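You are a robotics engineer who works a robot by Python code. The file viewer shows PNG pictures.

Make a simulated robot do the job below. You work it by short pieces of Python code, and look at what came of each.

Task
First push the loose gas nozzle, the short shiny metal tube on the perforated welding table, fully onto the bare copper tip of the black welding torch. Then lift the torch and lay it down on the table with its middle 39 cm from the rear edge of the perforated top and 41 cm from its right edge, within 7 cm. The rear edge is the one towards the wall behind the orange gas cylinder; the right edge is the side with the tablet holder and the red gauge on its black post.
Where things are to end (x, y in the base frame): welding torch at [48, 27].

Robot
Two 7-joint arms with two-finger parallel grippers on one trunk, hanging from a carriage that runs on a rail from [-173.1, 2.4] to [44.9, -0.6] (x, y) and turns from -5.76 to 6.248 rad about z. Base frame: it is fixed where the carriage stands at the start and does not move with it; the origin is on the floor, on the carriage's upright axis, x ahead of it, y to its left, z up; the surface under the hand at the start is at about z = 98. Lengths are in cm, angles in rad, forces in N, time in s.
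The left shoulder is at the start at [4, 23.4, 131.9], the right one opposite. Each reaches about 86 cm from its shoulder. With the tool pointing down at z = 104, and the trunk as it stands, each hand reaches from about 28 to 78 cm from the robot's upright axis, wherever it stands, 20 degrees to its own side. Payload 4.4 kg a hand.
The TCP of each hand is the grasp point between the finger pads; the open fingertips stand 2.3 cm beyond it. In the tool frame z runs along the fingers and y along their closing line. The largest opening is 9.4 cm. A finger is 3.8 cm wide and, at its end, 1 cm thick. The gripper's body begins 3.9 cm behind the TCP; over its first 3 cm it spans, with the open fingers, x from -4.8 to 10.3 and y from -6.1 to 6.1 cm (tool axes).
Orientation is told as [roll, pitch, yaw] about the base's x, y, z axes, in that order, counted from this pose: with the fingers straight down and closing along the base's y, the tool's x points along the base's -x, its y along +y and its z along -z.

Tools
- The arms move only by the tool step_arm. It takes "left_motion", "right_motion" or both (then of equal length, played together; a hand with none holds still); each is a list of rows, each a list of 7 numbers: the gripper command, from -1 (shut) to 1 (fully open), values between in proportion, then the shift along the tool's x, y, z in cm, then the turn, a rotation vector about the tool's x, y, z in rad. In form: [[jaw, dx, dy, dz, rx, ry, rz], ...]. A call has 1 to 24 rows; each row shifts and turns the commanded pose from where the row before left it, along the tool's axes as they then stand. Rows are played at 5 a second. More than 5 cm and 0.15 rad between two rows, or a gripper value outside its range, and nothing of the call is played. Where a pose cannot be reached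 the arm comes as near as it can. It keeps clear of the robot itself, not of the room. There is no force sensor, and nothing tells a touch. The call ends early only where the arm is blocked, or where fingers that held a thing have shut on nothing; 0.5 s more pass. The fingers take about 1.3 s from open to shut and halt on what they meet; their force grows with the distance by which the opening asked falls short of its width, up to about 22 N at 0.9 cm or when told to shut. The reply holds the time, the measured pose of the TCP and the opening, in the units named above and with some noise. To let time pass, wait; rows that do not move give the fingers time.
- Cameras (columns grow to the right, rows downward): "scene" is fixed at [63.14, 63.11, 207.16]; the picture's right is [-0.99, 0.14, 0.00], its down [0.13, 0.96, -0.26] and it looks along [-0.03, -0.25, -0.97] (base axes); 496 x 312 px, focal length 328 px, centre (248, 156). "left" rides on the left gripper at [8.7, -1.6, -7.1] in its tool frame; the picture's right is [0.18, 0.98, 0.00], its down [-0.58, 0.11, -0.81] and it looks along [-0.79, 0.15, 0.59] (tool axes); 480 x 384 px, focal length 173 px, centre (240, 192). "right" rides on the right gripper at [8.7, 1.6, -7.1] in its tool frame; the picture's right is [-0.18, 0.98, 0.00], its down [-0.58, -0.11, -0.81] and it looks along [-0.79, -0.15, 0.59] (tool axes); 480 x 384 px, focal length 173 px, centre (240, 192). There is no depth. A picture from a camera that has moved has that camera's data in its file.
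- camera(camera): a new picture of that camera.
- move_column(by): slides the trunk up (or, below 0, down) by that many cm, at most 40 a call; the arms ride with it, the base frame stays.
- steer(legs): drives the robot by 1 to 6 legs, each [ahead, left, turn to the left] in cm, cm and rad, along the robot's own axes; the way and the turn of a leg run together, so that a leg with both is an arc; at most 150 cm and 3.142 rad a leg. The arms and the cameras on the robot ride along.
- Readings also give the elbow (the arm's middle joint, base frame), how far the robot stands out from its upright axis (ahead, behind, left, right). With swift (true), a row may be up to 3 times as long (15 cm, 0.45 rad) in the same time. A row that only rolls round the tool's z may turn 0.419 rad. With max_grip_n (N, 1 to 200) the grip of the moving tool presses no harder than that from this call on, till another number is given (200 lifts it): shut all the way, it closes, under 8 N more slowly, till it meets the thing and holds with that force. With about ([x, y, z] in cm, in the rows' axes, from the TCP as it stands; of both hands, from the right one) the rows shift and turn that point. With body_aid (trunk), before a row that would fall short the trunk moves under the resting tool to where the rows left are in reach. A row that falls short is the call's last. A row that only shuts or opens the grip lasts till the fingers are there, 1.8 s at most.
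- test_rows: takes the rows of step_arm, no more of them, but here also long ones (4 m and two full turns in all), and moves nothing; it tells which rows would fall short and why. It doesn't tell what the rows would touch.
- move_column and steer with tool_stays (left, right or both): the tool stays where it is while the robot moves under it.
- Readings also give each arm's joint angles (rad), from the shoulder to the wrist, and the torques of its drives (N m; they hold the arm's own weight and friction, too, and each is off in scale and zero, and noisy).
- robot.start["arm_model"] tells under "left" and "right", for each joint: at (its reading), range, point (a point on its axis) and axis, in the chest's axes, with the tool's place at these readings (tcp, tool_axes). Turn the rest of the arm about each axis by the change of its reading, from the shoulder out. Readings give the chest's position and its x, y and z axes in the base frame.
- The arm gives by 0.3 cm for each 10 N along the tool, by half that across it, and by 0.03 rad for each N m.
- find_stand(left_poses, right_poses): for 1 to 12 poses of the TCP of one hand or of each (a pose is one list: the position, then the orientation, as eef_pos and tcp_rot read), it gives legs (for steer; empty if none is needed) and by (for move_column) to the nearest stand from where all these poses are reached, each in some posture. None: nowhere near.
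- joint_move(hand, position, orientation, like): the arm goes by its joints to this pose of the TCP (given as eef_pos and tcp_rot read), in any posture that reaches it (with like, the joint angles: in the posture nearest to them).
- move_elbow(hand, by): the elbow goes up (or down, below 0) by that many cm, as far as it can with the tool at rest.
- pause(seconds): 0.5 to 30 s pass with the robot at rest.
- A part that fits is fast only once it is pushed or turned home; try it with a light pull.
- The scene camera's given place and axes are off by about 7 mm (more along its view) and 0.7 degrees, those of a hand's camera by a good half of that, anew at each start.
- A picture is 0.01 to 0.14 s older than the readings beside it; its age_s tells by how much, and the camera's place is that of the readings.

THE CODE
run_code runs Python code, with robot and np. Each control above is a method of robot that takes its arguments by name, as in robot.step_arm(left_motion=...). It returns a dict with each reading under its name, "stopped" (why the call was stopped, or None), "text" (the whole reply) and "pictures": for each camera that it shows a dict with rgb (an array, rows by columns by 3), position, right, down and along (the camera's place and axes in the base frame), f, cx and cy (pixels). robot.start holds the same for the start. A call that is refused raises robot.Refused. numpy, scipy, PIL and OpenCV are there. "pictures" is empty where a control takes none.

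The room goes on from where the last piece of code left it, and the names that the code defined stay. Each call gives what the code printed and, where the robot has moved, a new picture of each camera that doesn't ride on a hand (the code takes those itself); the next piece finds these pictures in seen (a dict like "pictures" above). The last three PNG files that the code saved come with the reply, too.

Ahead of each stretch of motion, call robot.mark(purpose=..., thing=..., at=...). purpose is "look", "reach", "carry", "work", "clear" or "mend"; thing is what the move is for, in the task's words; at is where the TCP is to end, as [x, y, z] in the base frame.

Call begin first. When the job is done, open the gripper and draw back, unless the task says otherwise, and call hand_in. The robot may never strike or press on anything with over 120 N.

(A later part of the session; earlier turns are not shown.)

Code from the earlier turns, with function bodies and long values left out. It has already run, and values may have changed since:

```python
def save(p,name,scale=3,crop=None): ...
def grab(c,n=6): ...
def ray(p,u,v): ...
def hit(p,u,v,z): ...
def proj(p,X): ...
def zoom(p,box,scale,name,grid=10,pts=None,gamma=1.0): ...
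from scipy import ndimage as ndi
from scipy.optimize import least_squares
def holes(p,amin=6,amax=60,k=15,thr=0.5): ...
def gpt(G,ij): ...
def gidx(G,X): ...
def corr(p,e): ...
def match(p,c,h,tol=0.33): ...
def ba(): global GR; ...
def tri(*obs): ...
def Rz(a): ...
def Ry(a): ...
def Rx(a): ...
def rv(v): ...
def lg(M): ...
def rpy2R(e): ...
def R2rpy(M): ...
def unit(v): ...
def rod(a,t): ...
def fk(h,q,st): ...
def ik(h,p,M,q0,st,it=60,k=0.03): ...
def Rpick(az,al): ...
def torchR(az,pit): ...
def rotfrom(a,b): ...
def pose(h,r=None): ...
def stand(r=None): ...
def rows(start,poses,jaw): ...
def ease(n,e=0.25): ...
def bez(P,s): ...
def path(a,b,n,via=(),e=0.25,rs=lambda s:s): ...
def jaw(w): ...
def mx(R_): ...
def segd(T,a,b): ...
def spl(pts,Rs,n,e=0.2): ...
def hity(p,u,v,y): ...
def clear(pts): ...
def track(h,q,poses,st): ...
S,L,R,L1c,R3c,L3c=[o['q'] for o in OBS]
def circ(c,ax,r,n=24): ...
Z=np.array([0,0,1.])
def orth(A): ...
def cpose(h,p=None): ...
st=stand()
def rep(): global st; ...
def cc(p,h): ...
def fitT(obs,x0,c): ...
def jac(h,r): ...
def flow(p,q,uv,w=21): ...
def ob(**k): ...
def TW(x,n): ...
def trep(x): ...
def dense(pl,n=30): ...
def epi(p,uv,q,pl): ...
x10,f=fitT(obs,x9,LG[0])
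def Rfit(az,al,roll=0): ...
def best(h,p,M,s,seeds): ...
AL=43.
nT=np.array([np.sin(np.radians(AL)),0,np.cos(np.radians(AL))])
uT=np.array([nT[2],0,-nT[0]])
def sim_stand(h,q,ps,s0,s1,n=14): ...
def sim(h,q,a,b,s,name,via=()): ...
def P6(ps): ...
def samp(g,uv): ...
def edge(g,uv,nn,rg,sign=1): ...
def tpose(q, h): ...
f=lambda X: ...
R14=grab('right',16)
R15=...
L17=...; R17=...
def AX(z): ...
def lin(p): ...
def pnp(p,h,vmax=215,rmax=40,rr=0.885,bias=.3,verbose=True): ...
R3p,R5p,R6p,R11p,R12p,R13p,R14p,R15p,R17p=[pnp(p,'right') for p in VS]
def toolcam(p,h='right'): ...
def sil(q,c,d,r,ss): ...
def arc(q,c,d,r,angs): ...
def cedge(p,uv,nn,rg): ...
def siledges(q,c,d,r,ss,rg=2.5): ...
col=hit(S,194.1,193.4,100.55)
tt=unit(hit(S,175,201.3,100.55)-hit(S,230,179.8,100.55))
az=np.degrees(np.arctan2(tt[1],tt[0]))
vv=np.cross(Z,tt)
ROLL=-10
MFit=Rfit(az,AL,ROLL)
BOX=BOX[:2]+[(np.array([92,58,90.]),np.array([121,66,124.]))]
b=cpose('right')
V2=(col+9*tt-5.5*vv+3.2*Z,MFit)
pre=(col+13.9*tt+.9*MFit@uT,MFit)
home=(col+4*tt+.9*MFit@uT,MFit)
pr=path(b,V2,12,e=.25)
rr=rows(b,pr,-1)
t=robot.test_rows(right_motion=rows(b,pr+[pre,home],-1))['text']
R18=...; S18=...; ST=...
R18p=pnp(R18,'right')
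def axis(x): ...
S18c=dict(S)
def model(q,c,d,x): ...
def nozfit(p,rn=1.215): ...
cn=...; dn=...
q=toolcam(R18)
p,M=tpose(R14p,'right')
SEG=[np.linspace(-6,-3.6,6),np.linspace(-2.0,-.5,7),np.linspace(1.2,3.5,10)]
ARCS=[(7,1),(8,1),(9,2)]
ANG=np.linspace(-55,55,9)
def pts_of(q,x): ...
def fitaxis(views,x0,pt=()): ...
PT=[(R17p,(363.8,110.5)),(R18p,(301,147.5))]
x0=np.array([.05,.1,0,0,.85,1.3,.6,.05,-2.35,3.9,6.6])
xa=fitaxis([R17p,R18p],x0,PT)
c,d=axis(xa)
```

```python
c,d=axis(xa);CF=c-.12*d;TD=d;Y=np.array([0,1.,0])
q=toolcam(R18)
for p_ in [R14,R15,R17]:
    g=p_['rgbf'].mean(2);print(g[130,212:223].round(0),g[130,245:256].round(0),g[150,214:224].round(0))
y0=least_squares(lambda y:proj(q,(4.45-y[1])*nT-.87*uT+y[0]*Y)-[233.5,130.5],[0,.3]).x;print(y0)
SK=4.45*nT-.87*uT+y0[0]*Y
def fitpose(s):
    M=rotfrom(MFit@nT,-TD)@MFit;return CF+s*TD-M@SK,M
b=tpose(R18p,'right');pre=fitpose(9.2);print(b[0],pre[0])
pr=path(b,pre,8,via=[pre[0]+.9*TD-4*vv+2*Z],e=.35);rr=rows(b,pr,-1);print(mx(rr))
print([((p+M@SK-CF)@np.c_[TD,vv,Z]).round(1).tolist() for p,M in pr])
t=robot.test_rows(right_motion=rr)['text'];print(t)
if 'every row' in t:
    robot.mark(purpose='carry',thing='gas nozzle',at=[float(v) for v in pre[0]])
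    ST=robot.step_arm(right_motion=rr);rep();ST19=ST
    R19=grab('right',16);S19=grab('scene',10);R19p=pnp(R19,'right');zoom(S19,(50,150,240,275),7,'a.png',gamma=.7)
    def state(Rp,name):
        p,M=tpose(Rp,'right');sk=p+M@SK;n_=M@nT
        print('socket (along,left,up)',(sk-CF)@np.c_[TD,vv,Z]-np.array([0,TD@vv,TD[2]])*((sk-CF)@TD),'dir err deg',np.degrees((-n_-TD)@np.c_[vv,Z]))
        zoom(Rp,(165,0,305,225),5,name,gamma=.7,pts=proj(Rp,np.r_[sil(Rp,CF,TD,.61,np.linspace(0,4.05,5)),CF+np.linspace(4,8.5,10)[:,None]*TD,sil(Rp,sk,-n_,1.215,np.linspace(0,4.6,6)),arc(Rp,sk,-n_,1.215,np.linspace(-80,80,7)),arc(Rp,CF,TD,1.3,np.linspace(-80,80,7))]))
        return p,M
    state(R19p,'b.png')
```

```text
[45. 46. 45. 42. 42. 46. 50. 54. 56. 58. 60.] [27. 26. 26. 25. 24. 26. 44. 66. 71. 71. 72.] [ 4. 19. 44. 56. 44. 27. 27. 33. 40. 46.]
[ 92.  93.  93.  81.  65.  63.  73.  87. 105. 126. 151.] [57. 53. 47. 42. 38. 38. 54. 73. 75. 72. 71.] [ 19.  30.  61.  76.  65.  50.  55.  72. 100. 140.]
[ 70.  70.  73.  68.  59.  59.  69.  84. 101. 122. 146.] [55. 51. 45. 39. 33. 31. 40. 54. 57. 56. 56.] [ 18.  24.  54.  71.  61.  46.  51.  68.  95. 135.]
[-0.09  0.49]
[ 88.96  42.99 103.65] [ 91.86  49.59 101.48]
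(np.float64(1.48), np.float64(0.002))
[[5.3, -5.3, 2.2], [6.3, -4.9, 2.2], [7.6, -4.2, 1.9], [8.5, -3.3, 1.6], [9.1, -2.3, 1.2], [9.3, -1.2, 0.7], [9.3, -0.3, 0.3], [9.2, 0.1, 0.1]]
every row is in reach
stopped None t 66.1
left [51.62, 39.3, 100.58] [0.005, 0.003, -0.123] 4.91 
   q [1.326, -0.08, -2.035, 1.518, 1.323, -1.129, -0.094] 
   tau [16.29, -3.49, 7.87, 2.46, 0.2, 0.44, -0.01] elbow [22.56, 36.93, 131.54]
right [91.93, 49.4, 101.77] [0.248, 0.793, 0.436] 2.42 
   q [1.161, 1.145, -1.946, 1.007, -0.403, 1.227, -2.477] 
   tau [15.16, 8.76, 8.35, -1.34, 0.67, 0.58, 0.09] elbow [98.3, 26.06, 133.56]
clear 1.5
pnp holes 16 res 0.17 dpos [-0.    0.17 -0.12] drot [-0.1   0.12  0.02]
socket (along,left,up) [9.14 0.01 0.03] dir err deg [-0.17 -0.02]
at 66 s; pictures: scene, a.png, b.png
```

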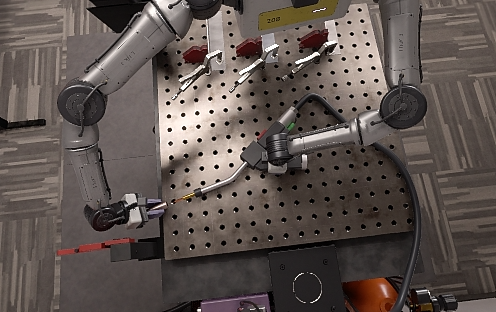

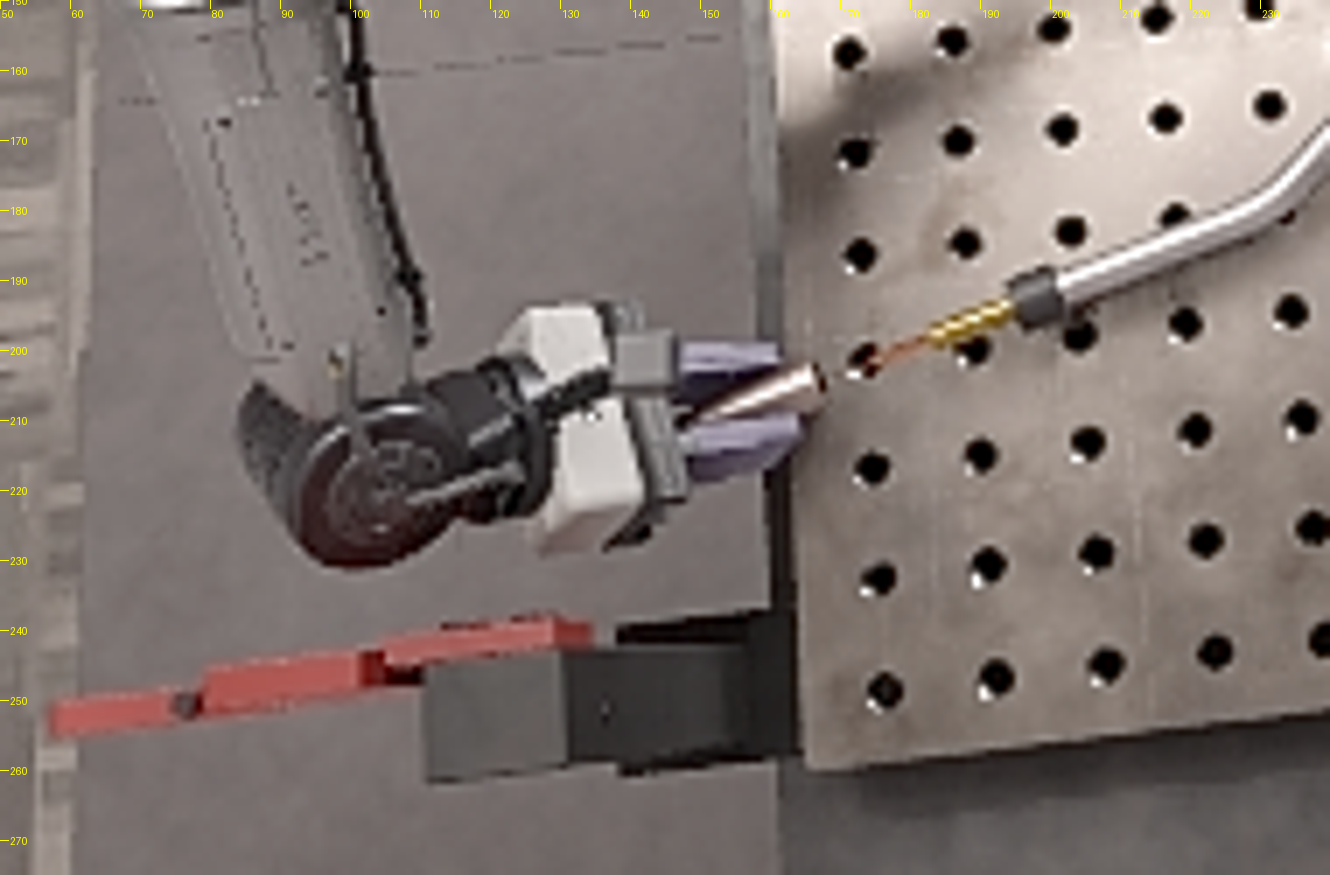

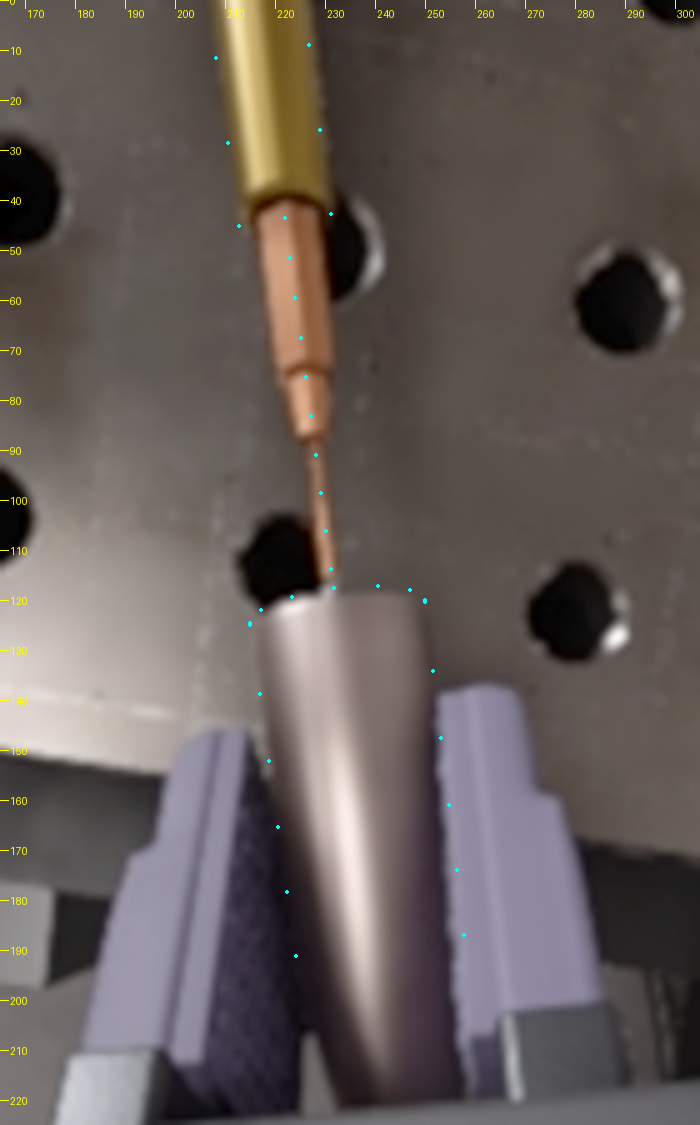

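```python
def push(steps,j=-1): return [[j,*map(float,nT*s),0,0,0] for s in steps]
robot.mark(purpose='work',thing='gas nozzle',at=[float(v) for v in fitpose(0)[0]])
ST=robot.step_arm(right_motion=push([.6,1,1.1,1.1,1,.8,.8,.7,.5]));rep();ST20=ST
R20=grab('right',12);R20p=pnp(R20,'right');state(R20p,'b.png');L20=grab('left',6);print(flow(L17,L20,[(367,25),(103,180)]))
```

```text
stopped None t 68.3
left [51.62, 39.29, 100.58] [0.005, 0.003, -0.123] 4.91 
   q [1.325, -0.08, -2.037, 1.518, 1.321, -1.127, -0.094] 
   tau [16.83, -4.66, 8.36, 1.92, 0.15, 0.64, -0.05] elbow [22.63, 37.03, 131.5]
right [84.78, 47.54, 101.63] [0.242, 0.79, 0.436] 2.42 
   q [1.208, 1.192, -1.977, 1.314, -0.475, 0.998, -2.34] 
   tau [14.19, 5.65, 9.21, 1.6, 0.94, 1.03, 0.09] elbow [99.04, 24.46, 135.03]
clear 3.3
pnp holes 22 res 0.18 dpos [ 0.08  0.11 -0.1 ] drot [-0.05  0.03  0.12]
socket (along,left,up) [ 1.75  0.06 -0.01] dir err deg [-0.08  0.29]
[[-0.1  -0.14]
 [ 0.08 -0.07]]
at 68 s; pictures: scene, b.png
```

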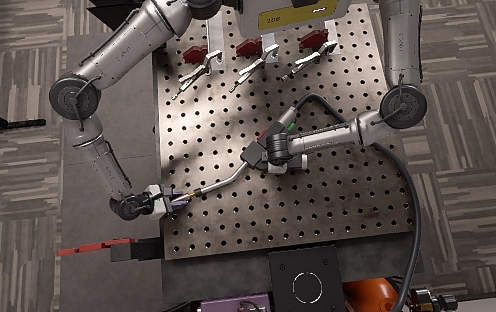

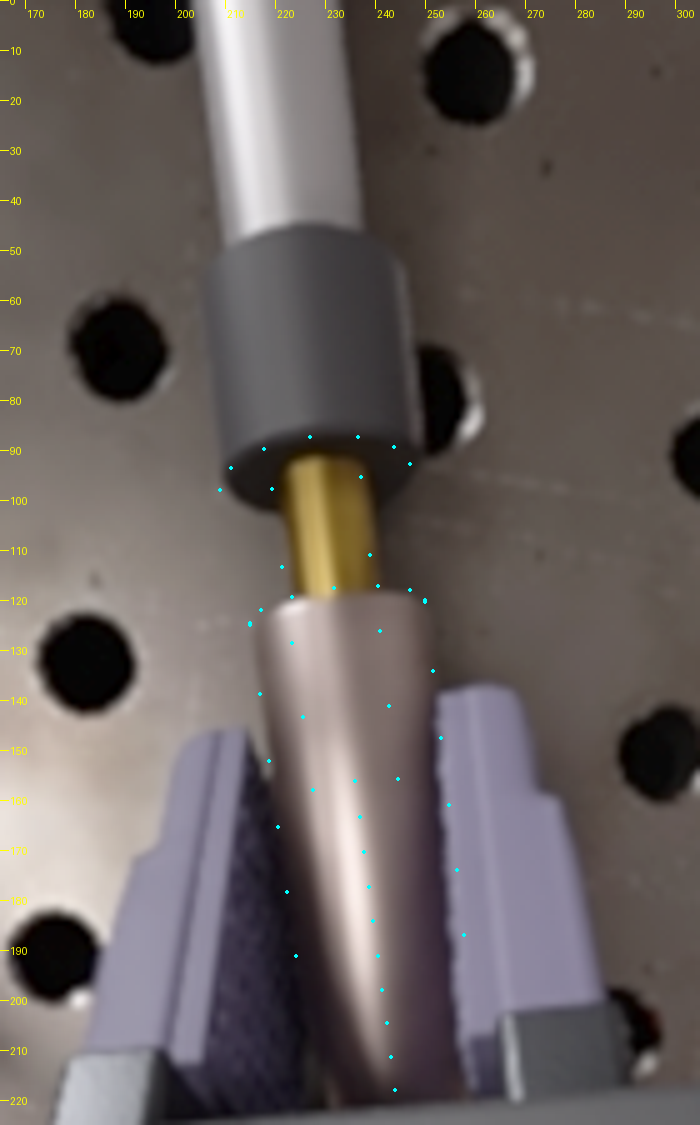

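```python
ST=robot.step_arm(right_motion=push([.5,.5,.5,.4,.3,.2,.2,0]));rep();ST21=ST
R21=grab('right',12);R21p=pnp(R21,'right');state(R21p,'b.png');L21=grab('left',6);print(flow(L17,L21,[(367,25),(103,180)]))
def wrench(h,r,r0):
    J=jac(h,r);dt=np.array(r[h+'_joint torques'])-np.array(r0[h+'_joint torques']);w=np.array([1,1,1,1,6,6,8]);return np.linalg.lstsq(J.T*w[:,None],dt*w,rcond=None)[0]
print(wrench('right',ST,ST20),wrench('left',ST,ST20))
zoom(R21,(190,60,280,170),10,'a.png',gamma=.6)
```

```text
stopped None t 70.0
left [51.48, 39.1, 100.53] [0.007, 0.003, -0.123] 4.91 
   q [1.326, -0.075, -2.039, 1.527, 1.316, -1.127, -0.089] 
   tau [17.92, -5.09, 10.0, 0.95, -0.5, 1.52, 0.05] elbow [22.22, 36.91, 131.74]
right [82.84, 46.93, 101.71] [0.244, 0.782, 0.428] 2.42 
   q [1.213, 1.201, -1.977, 1.393, -0.506, 0.93, -2.292] 
   tau [13.41, 1.26, 9.58, 6.56, 1.71, 2.13, -0.01] elbow [99.21, 24.66, 134.99]
clear 3.9
pnp holes 27 res 0.15 dpos [-0.02  0.09 -0.21] drot [-0.09  0.11 -0.02]
socket (along,left,up) [-0.24  0.04  0.04] dir err deg [-0.45  0.72]
[[-0.17 -0.24]
 [-0.02 -0.12]]
[-10.26  -5.52   2.03   0.25   0.02  -0.11] [ 2.77  2.89 -0.23  0.26 -0.46  0.1 ]
at 70 s; pictures: scene, b.png, a.png
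```

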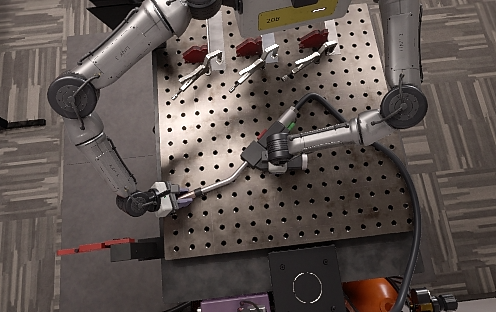

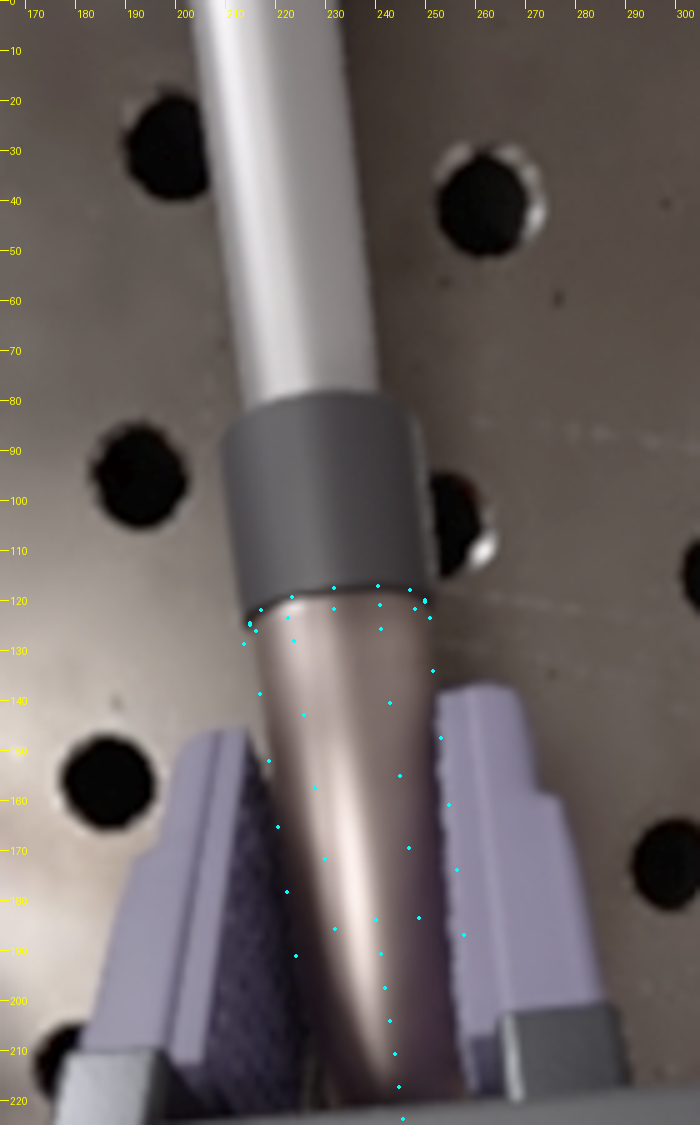

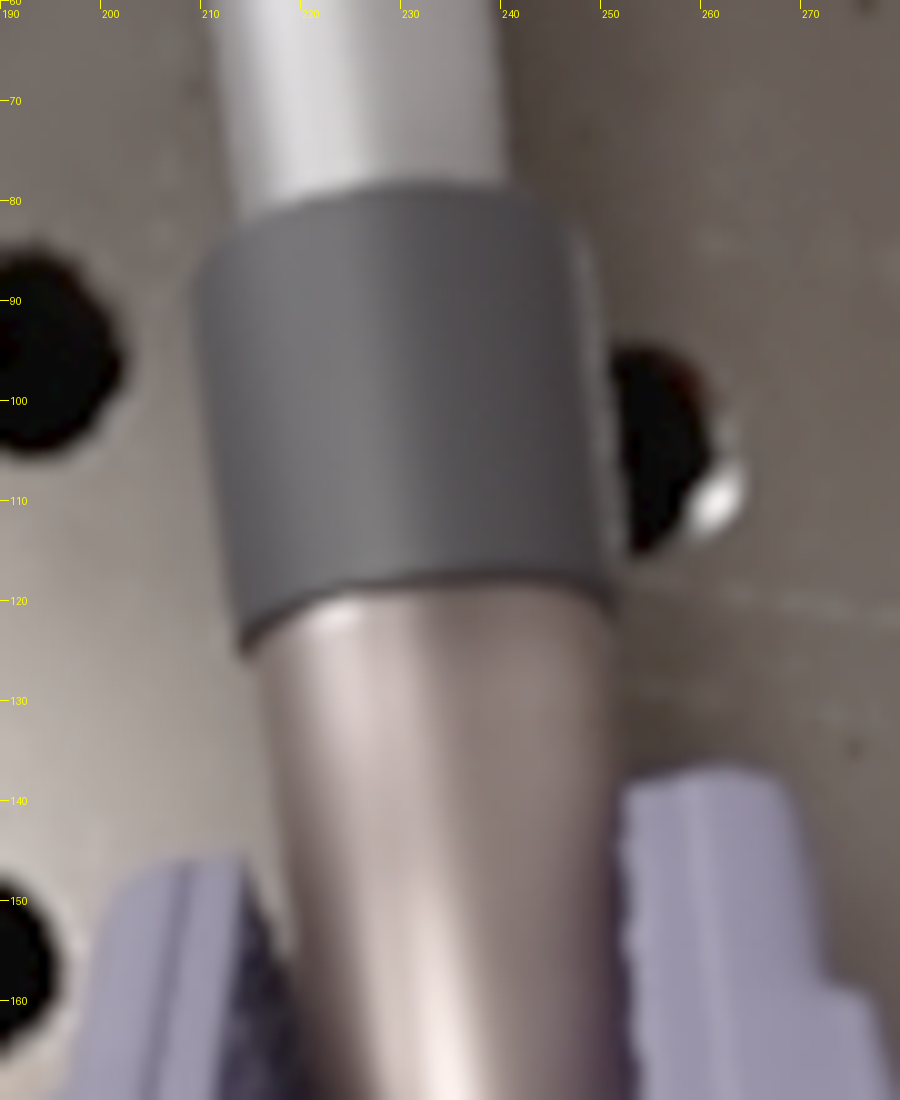

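```python
ST=robot.step_arm(right_motion=push([.25,.25,0]));rep();ST22=ST
R22=grab('right',12);R22p=pnp(R22,'right');state(R22p,'b.png');L22=grab('left',6);print(flow(L17,L22,[(367,25),(103,180)]))
print(wrench('right',ST,ST20),wrench('left',ST,ST20))
def rims(p):
    g=p['rgbf'].mean(2)[:,230:238].mean(1);d=ndi.gaussian_filter1d(g,.7,order=1);out=[]
    for lo,hi,s in [(60,95,-1),(105,125,-1),(110,130,1)]:
        k=lo+np.argmax(s*d[lo:hi]);out.append(round(float(k+.5+.5*(d[k-1]-d[k+1])/(d[k-1]-2*d[k]+d[k+1])),2))
    return out
print(rims(R21),rims(R22))
zoom(R22,(190,60,280,170),10,'a.png',gamma=.6)
```

```text
stopped None t 70.7
left [51.25, 39.05, 100.69] [0.003, 0.002, -0.127] 4.91 
   q [1.328, -0.072, -2.039, 1.531, 1.318, -1.127, -0.091] 
   tau [17.3, -6.0, 11.3, 0.3, -0.93, 2.09, 0.2] elbow [22.14, 36.87, 131.45]
right [82.47, 46.92, 101.62] [0.243, 0.781, 0.425] 2.41 
   q [1.213, 1.203, -1.977, 1.408, -0.513, 0.916, -2.281] 
   tau [12.92, -1.34, 9.72, 8.27, 2.1, 2.72, -0.17] elbow [99.48, 24.42, 135.24]
clear 4.1
pnp holes 26 res 0.17 dpos [ 0.04  0.05 -0.15] drot [ 0.04  0.12 -0.06]
socket (along,left,up) [-0.62  0.03  0.01] dir err deg [-0.66  0.82]
[[-0.63 -1.63]
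 [ 0.06 -0.1 ]]
[-13.37  -4.45  -0.16  -0.02   0.74   0.34] [ 7.02  4.51 -2.66  0.51 -0.38  0.25]
[78.01, 116.63, 119.42] [81.04, 119.44, 122.16]
at 71 s; pictures: scene, b.png, a.png
```

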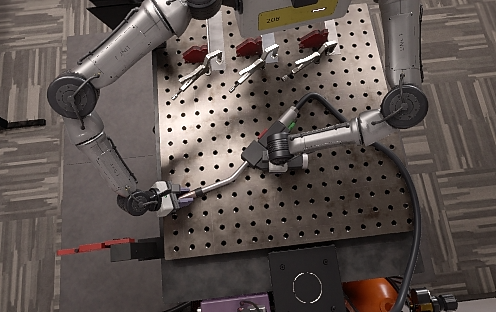

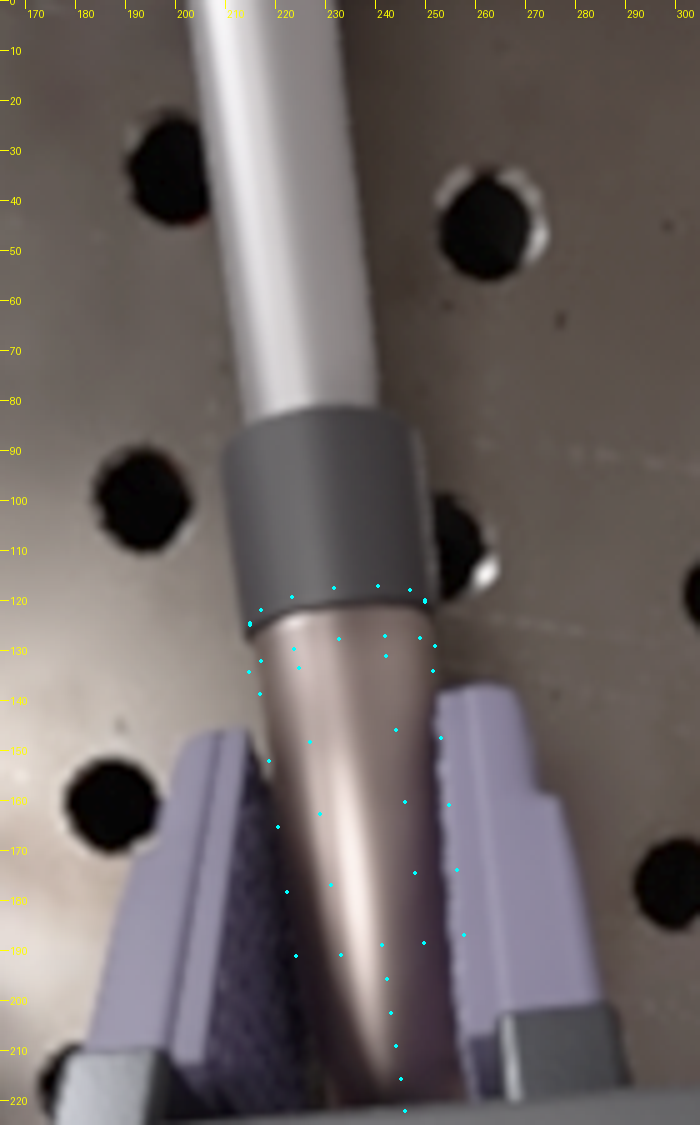

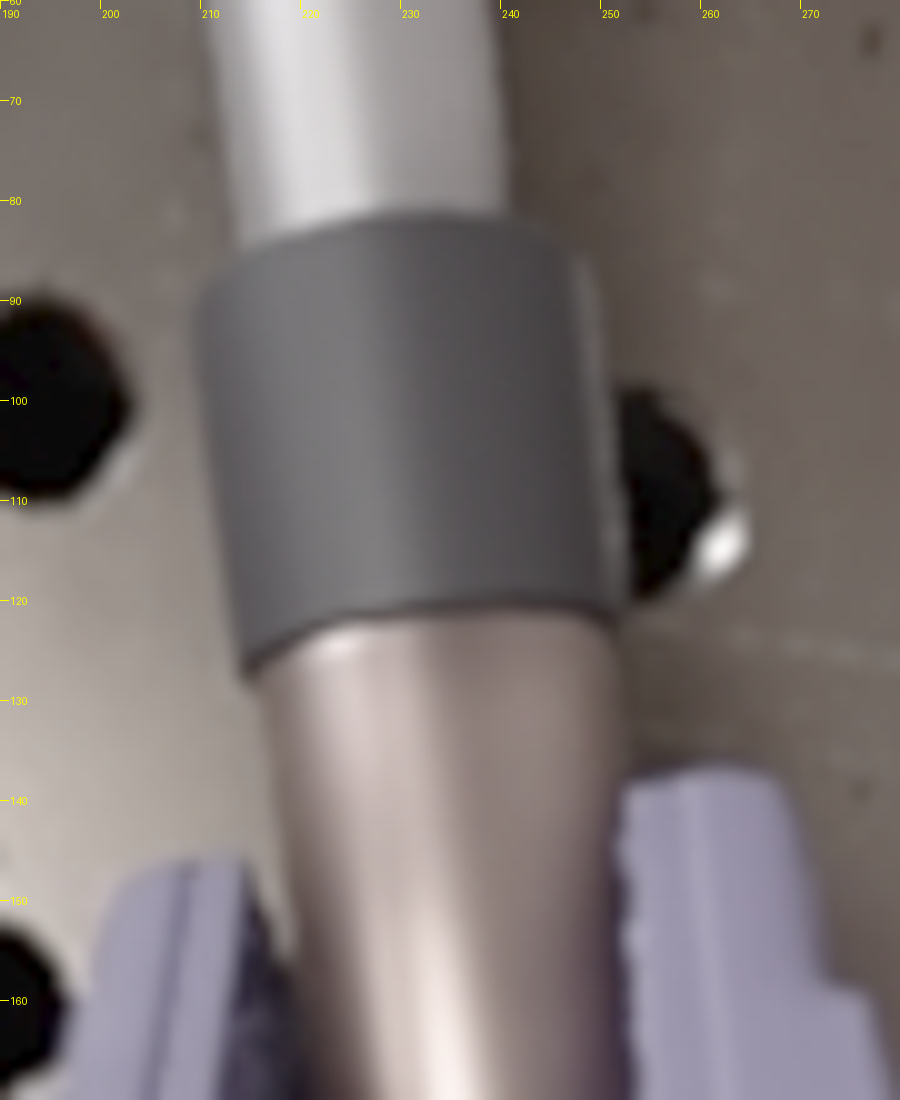

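```python
robot.mark(purpose='work',thing='gas nozzle',at=[float(v) for v in fitpose(0.1)[0]])
ST=robot.step_arm(right_motion=push([-.6,-.6,-.4,-.35,0]));rep();ST23=ST
R23=grab('right',12);R23p=pnp(R23,'right');state(R23p,'b.png');L23=grab('left',6);print(flow(L17,L23,[(367,25),(103,180)]))
print(wrench('right',ST,ST20),wrench('left',ST,ST20));print(rims(R22),rims(R23))
zoom(R23,(190,60,280,170),10,'a.png',gamma=.6)
```

```text
stopped None t 71.8
left [51.66, 39.15, 100.49] [0.001, 0.002, -0.125] 4.91 
   q [1.325, -0.084, -2.035, 1.511, 1.325, -1.129, -0.098] 
   tau [17.39, -0.16, 6.09, 1.74, 0.15, -0.46, -0.2] elbow [22.74, 36.78, 131.5]
right [82.76, 47.06, 101.52] [0.243, 0.805, 0.44] 2.45 
   q [1.194, 1.19, -1.96, 1.361, -0.489, 0.97, -2.314] 
   tau [14.86, 12.16, 9.29, -4.74, 0.03, -0.31, -0.05] elbow [99.17, 24.77, 134.7]
clear 3.8
pnp holes 27 res 0.16 dpos [ 0.01  0.13 -0.11] drot [-0.04  0.19  0.04]
socket (along,left,up) [-0.22  0.01 -0.04] dir err deg [ 0.29 -0.58]
[[ 0.15 -1.1 ]
 [-0.27  0.2 ]]
[14.36  5.74 -2.17  0.07  0.36  0.09] [-11.28  -1.37   1.7    0.18  -0.73  -0.15]
[81.04, 119.44, 122.16] [80.56, 119.09, 121.79]
at 72 s; pictures: scene, b.png, a.png
```

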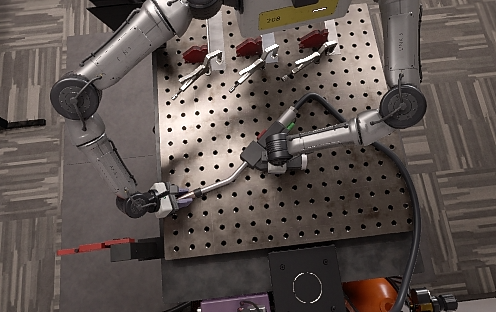

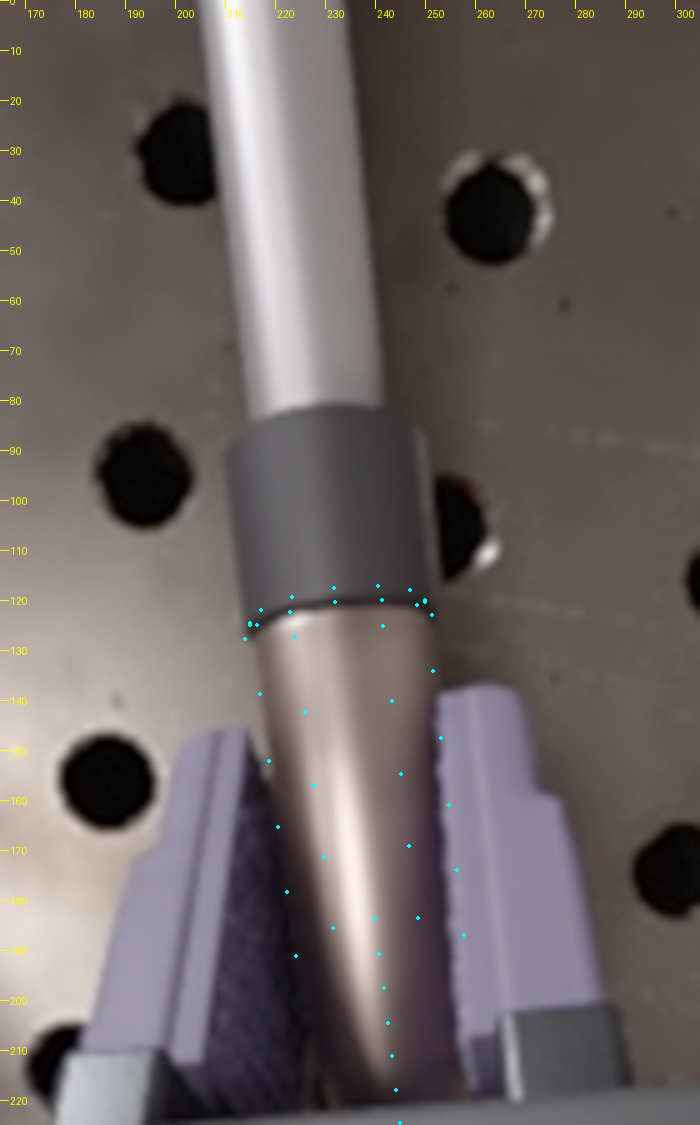

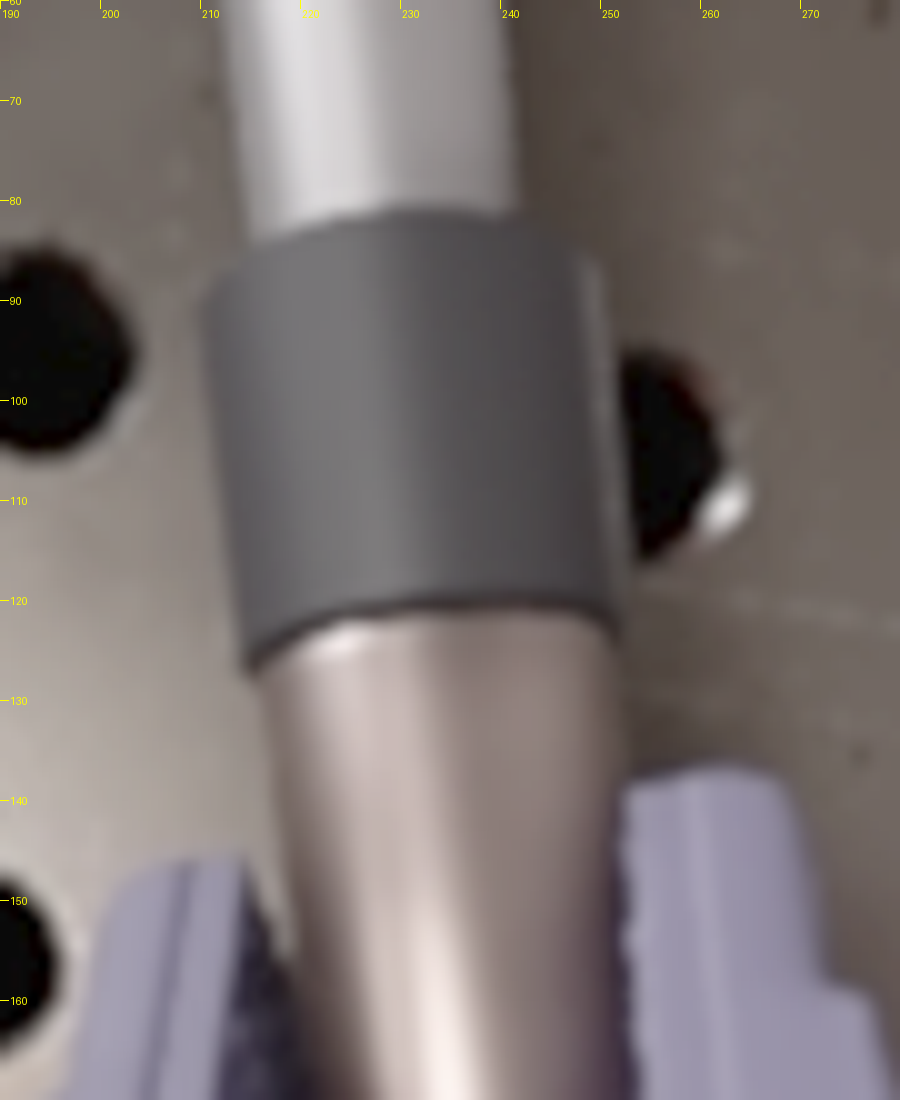

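```python
b=fitpose(-0.05)
end=(np.array([93,42,112.]),b[1])
pr=path(b,end,9,via=[b[0]+b[1]@(6*uT-2*nT),b[0]+b[1]@(9*uT-5*nT)],e=.3)
rr=push([.45])+[[jaw(3.8),0,0,0,0,0,0]]+rows(b,pr,[jaw(3.8),jaw(4.2),jaw(5.2),jaw(6.5),jaw(8),1,1,1,1]);print(mx(rr))
q,pts,i=track('right',np.array(ST['right_joint angles']),pr,st);print(q,i)
t=robot.test_rows(right_motion=rr)['text'];print(t)
if 'every row' in t and i['clr']>2:
    robot.mark(purpose='clear',thing='gas nozzle',at=[93,42,112])
    ST=robot.step_arm(right_motion=rr);rep();ST24=ST
    R24=grab('right',12);L24=grab('left',8);S24=grab('scene',10);zoom(R24,(180,0,380,200),5,'a.png',gamma=.7);zoom(S24,(140,80,370,220),6,'b.png',gamma=.7);print(flow(L17,L24,[(367,25),(103,180)]))
```

```text
(np.float64(2.38), np.float64(0.0))
[ 1.39  1.5  -1.94  1.47 -0.63  1.23 -2.25] {'clr': np.float64(3.7), 'end': np.float64(8.8), 'err': np.float64(0.0), 'mar': np.float64(0.6)}
every row is in reach
stopped None t 75.0
left [51.66, 39.15, 100.48] [-0.002, 0.001, -0.123] 4.91 
   q [1.325, -0.082, -2.035, 1.515, 1.325, -1.129, -0.098] 
   tau [18.3, -1.41, 7.47, 0.85, -0.29, -0.07, -0.04] elbow [22.42, 36.8, 131.41]
right [93.14, 41.85, 112.18] [0.246, 0.798, 0.44] 9.41 
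   q [1.342, 1.517, -1.881, 1.482, -0.639, 1.237, -2.238] 
   tau [9.98, 5.4, 10.27, -0.39, 0.8, 0.51, 0.0] elbow [103.88, 14.66, 139.68]
clear 9.1
[[ 0.2  -1.09]
 [-0.16  0.31]]
at 75 s; pictures: scene, a.png, b.png
```

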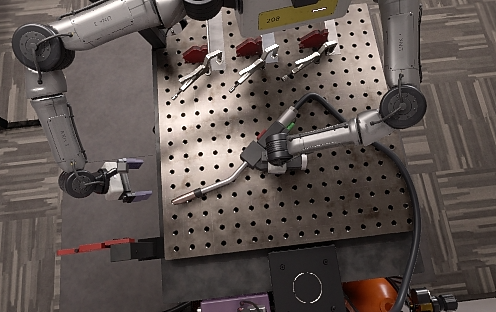

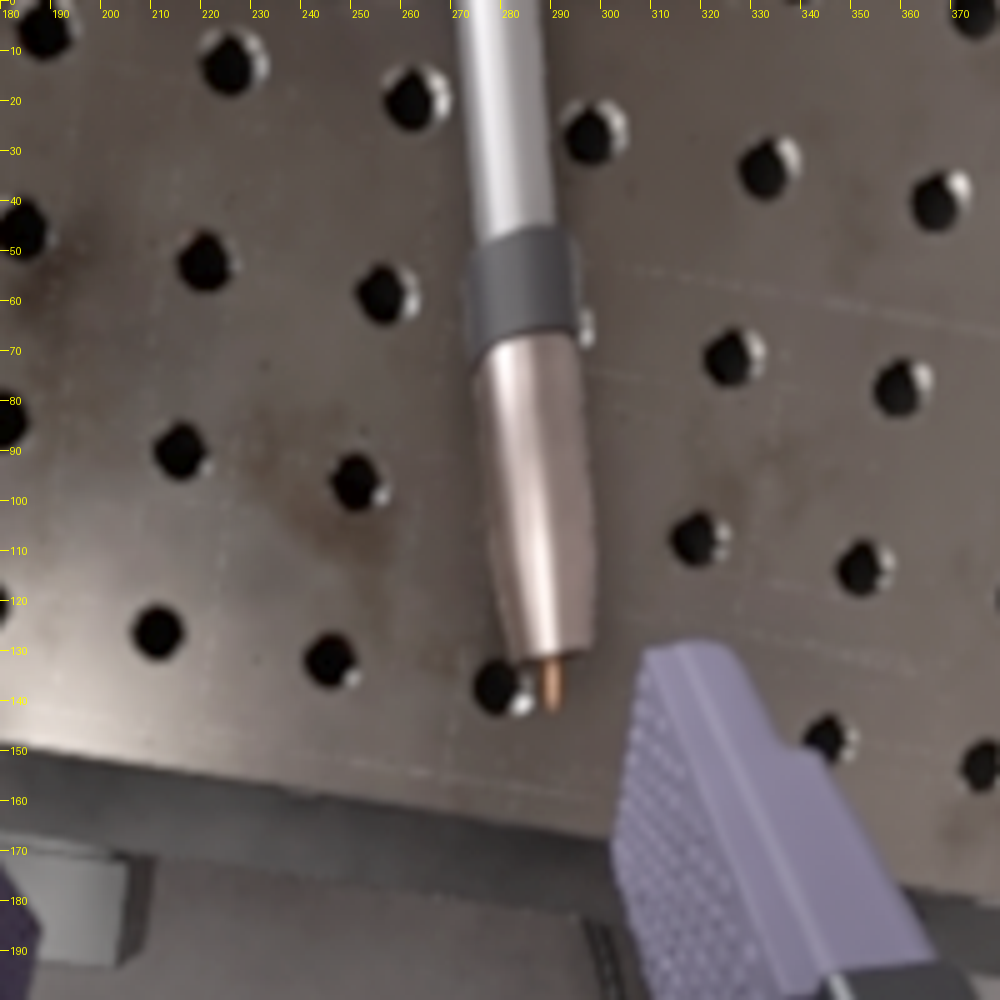

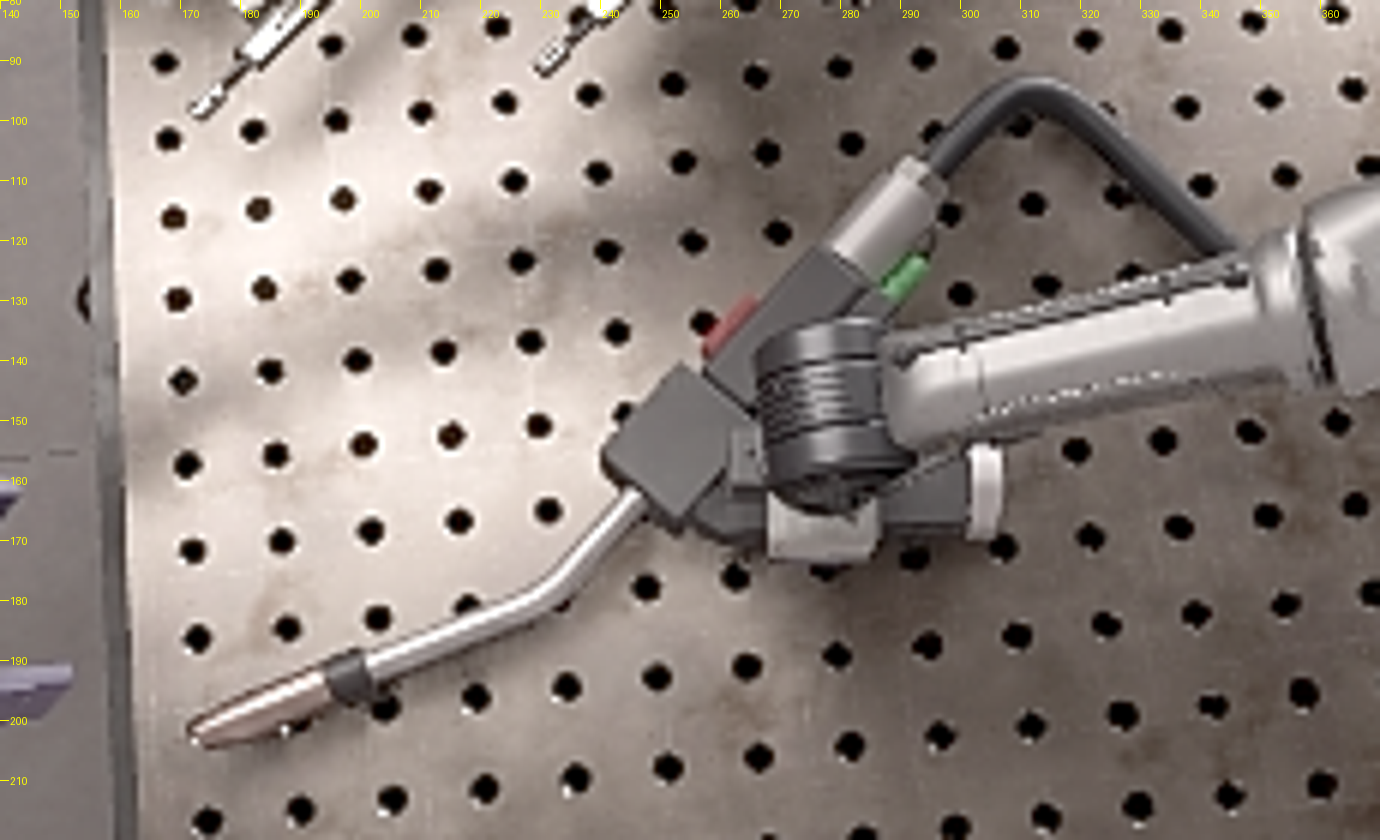

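```python
a=cpose('left');A0=a
mid_now=TW(x10,'mid')+[-.15,0,0];ROT=-6
PLACE=(np.r_[(np.array([47,27.5,0])+Rz(ROT)@(a[0]-mid_now))[:2],a[0][2]],Rz(ROT)@a[1])
apex=(a[0]+.25*(PLACE[0]-a[0])+[0,0,8],Rz(.25*ROT)@a[1]);print(PLACE[0],apex[0])
pl=path(a,apex,8,via=[a[0]+[0,0,7]],e=.35);rl=rows(a,pl,-1);print(mx(rl))
t=robot.test_rows(left_motion=rows(a,pl+[PLACE],-1))['text'];print(t)
if 'every row' in t:
    robot.mark(purpose='carry',thing='welding torch',at=[float(v) for v in PLACE[0]])
    ST=robot.step_arm(left_motion=rl)
    L25=grab('left',1);S25=grab('scene',1);R25=grab('right',1);rep();print(wrench('left',ST,ST24))
    zoom(L25,(0,0,400,230),3,'a.png',gamma=.5,grid=20);zoom(S25,(140,70,370,210),6,'b.png',gamma=.7);zoom(R25,(150,0,380,150),4,'c.png',gamma=.7)
```

```text
[ 41.74  30.68 100.62] [ 49.18  37.07 108.62]
(np.float64(1.84), np.float64(0.004))
every row is in reach
stopped None t 77.2
left [49.12, 36.98, 108.45] [0.028, 0.0, -0.144] 4.97 
   q [1.468, 0.021, -1.962, 1.796, 1.34, -1.215, 0.012] 
   tau [23.8, -1.83, 14.97, 1.52, 0.42, 0.04, -0.22] elbow [18.81, 37.58, 136.91]
right [93.06, 41.73, 112.22] [0.245, 0.798, 0.439] 9.41 
   q [1.344, 1.518, -1.88, 1.484, -0.641, 1.239, -2.234] 
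   tau [10.15, 6.79, 10.55, 0.13, 0.87, 0.37, -0.01] elbow [103.63, 15.02, 139.87]
clear 9.1
[ 1.48  2.53 20.36 -1.35  0.26 -0.18]
at 77 s; pictures: scene, a.png, b.png, c.png
```

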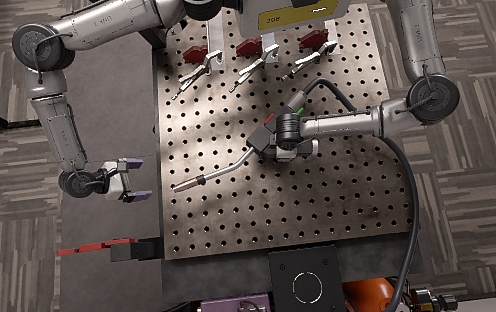

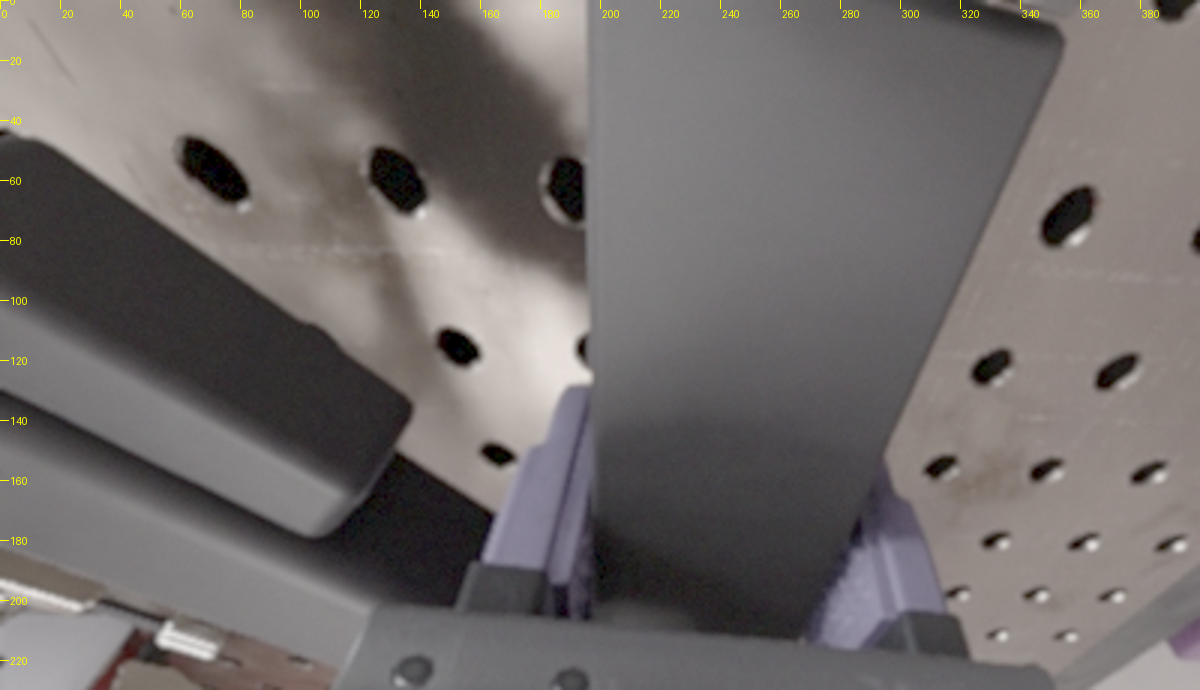

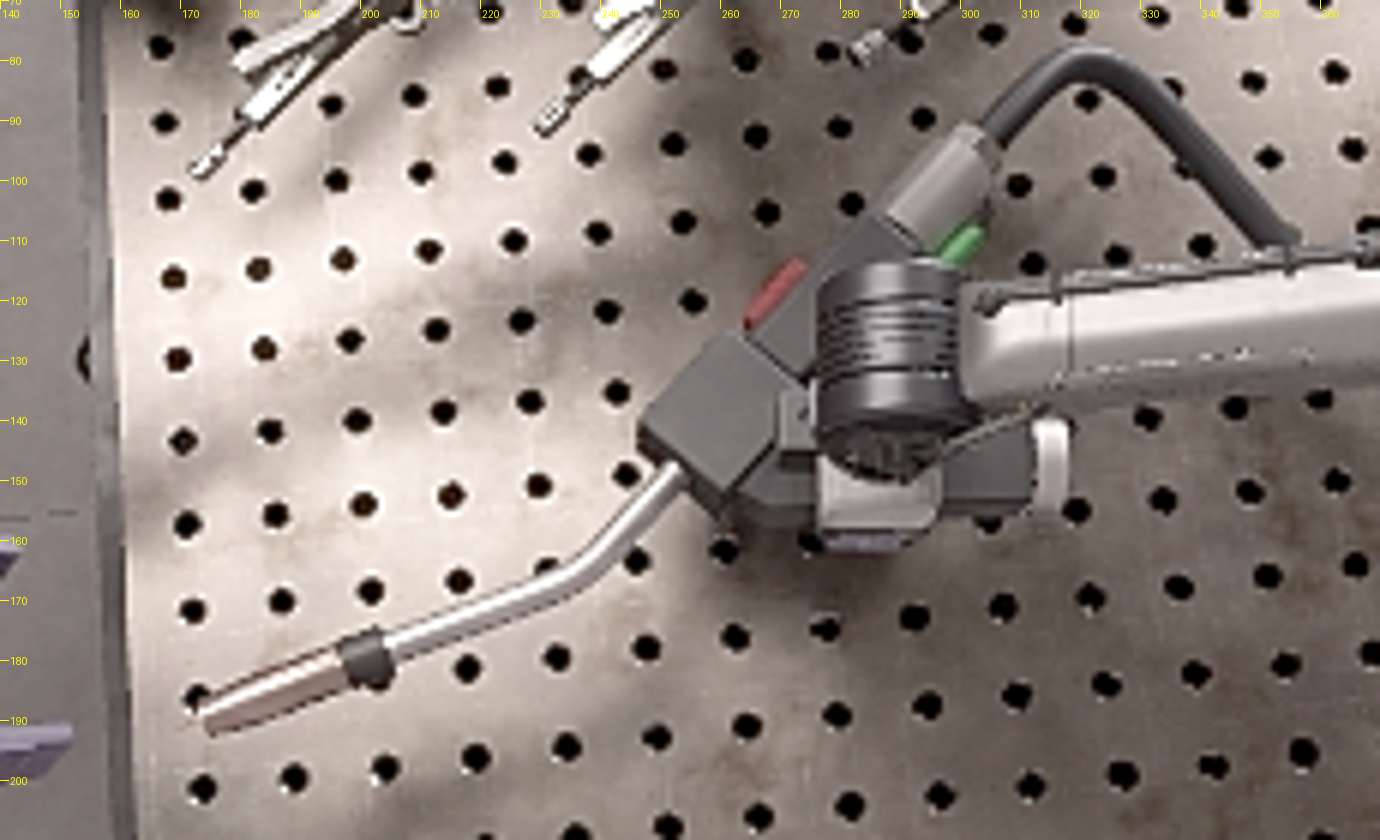

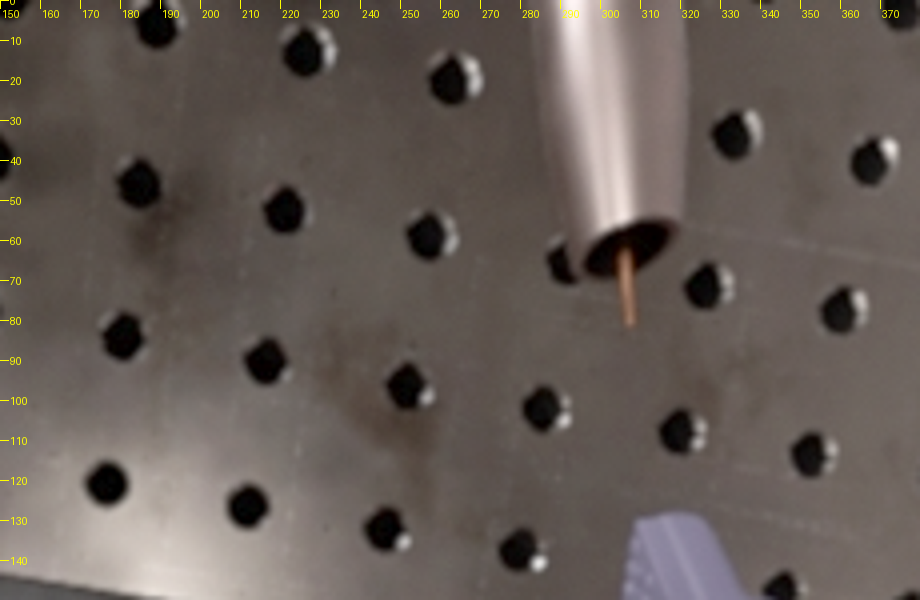

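```python
end=(PLACE[0]+[0,0,.1],PLACE[1])
pl=path(apex,end,13,via=[PLACE[0]+[.5,.4,7.5],PLACE[0]+[0,0,3.5]],e=.35);rl=rows(apex,pl,-1);print(mx(rl))
ST=robot.step_arm(left_motion=rl);rep();print(wrench('left',ST,ST24))
L26=grab('left',6);S26=grab('scene',8);R26=grab('right',6)
zoom(L26,(0,0,400,230),3,'a.png',gamma=.5,grid=20);zoom(S26,(170,50,410,200),6,'b.png',gamma=.7);zoom(L24,(0,0,400,230),3,'c.png',gamma=.5,grid=20)
```

```text
(np.float64(1.81), np.float64(0.008))
stopped None t 80.2
left [41.85, 30.66, 100.93] [-0.018, 0.009, -0.22] 4.98 
   q [1.365, 0.155, -2.135, 1.963, 1.134, -1.133, 0.063] 
   tau [18.42, -0.38, 8.74, 3.42, 0.14, -0.07, -0.37] elbow [13.68, 36.46, 132.36]
right [93.2, 41.88, 112.24] [0.245, 0.798, 0.44] 9.41 
   q [1.342, 1.517, -1.881, 1.482, -0.639, 1.239, -2.236] 
   tau [10.09, 6.03, 10.59, -0.01, 0.68, 0.62, 0.05] elbow [103.63, 15.02, 139.87]
clear 9.1
[-5.78 -3.74  7.97  0.   -0.8  -0.31]
at 80 s; pictures: scene, a.png, b.png, c.png
```

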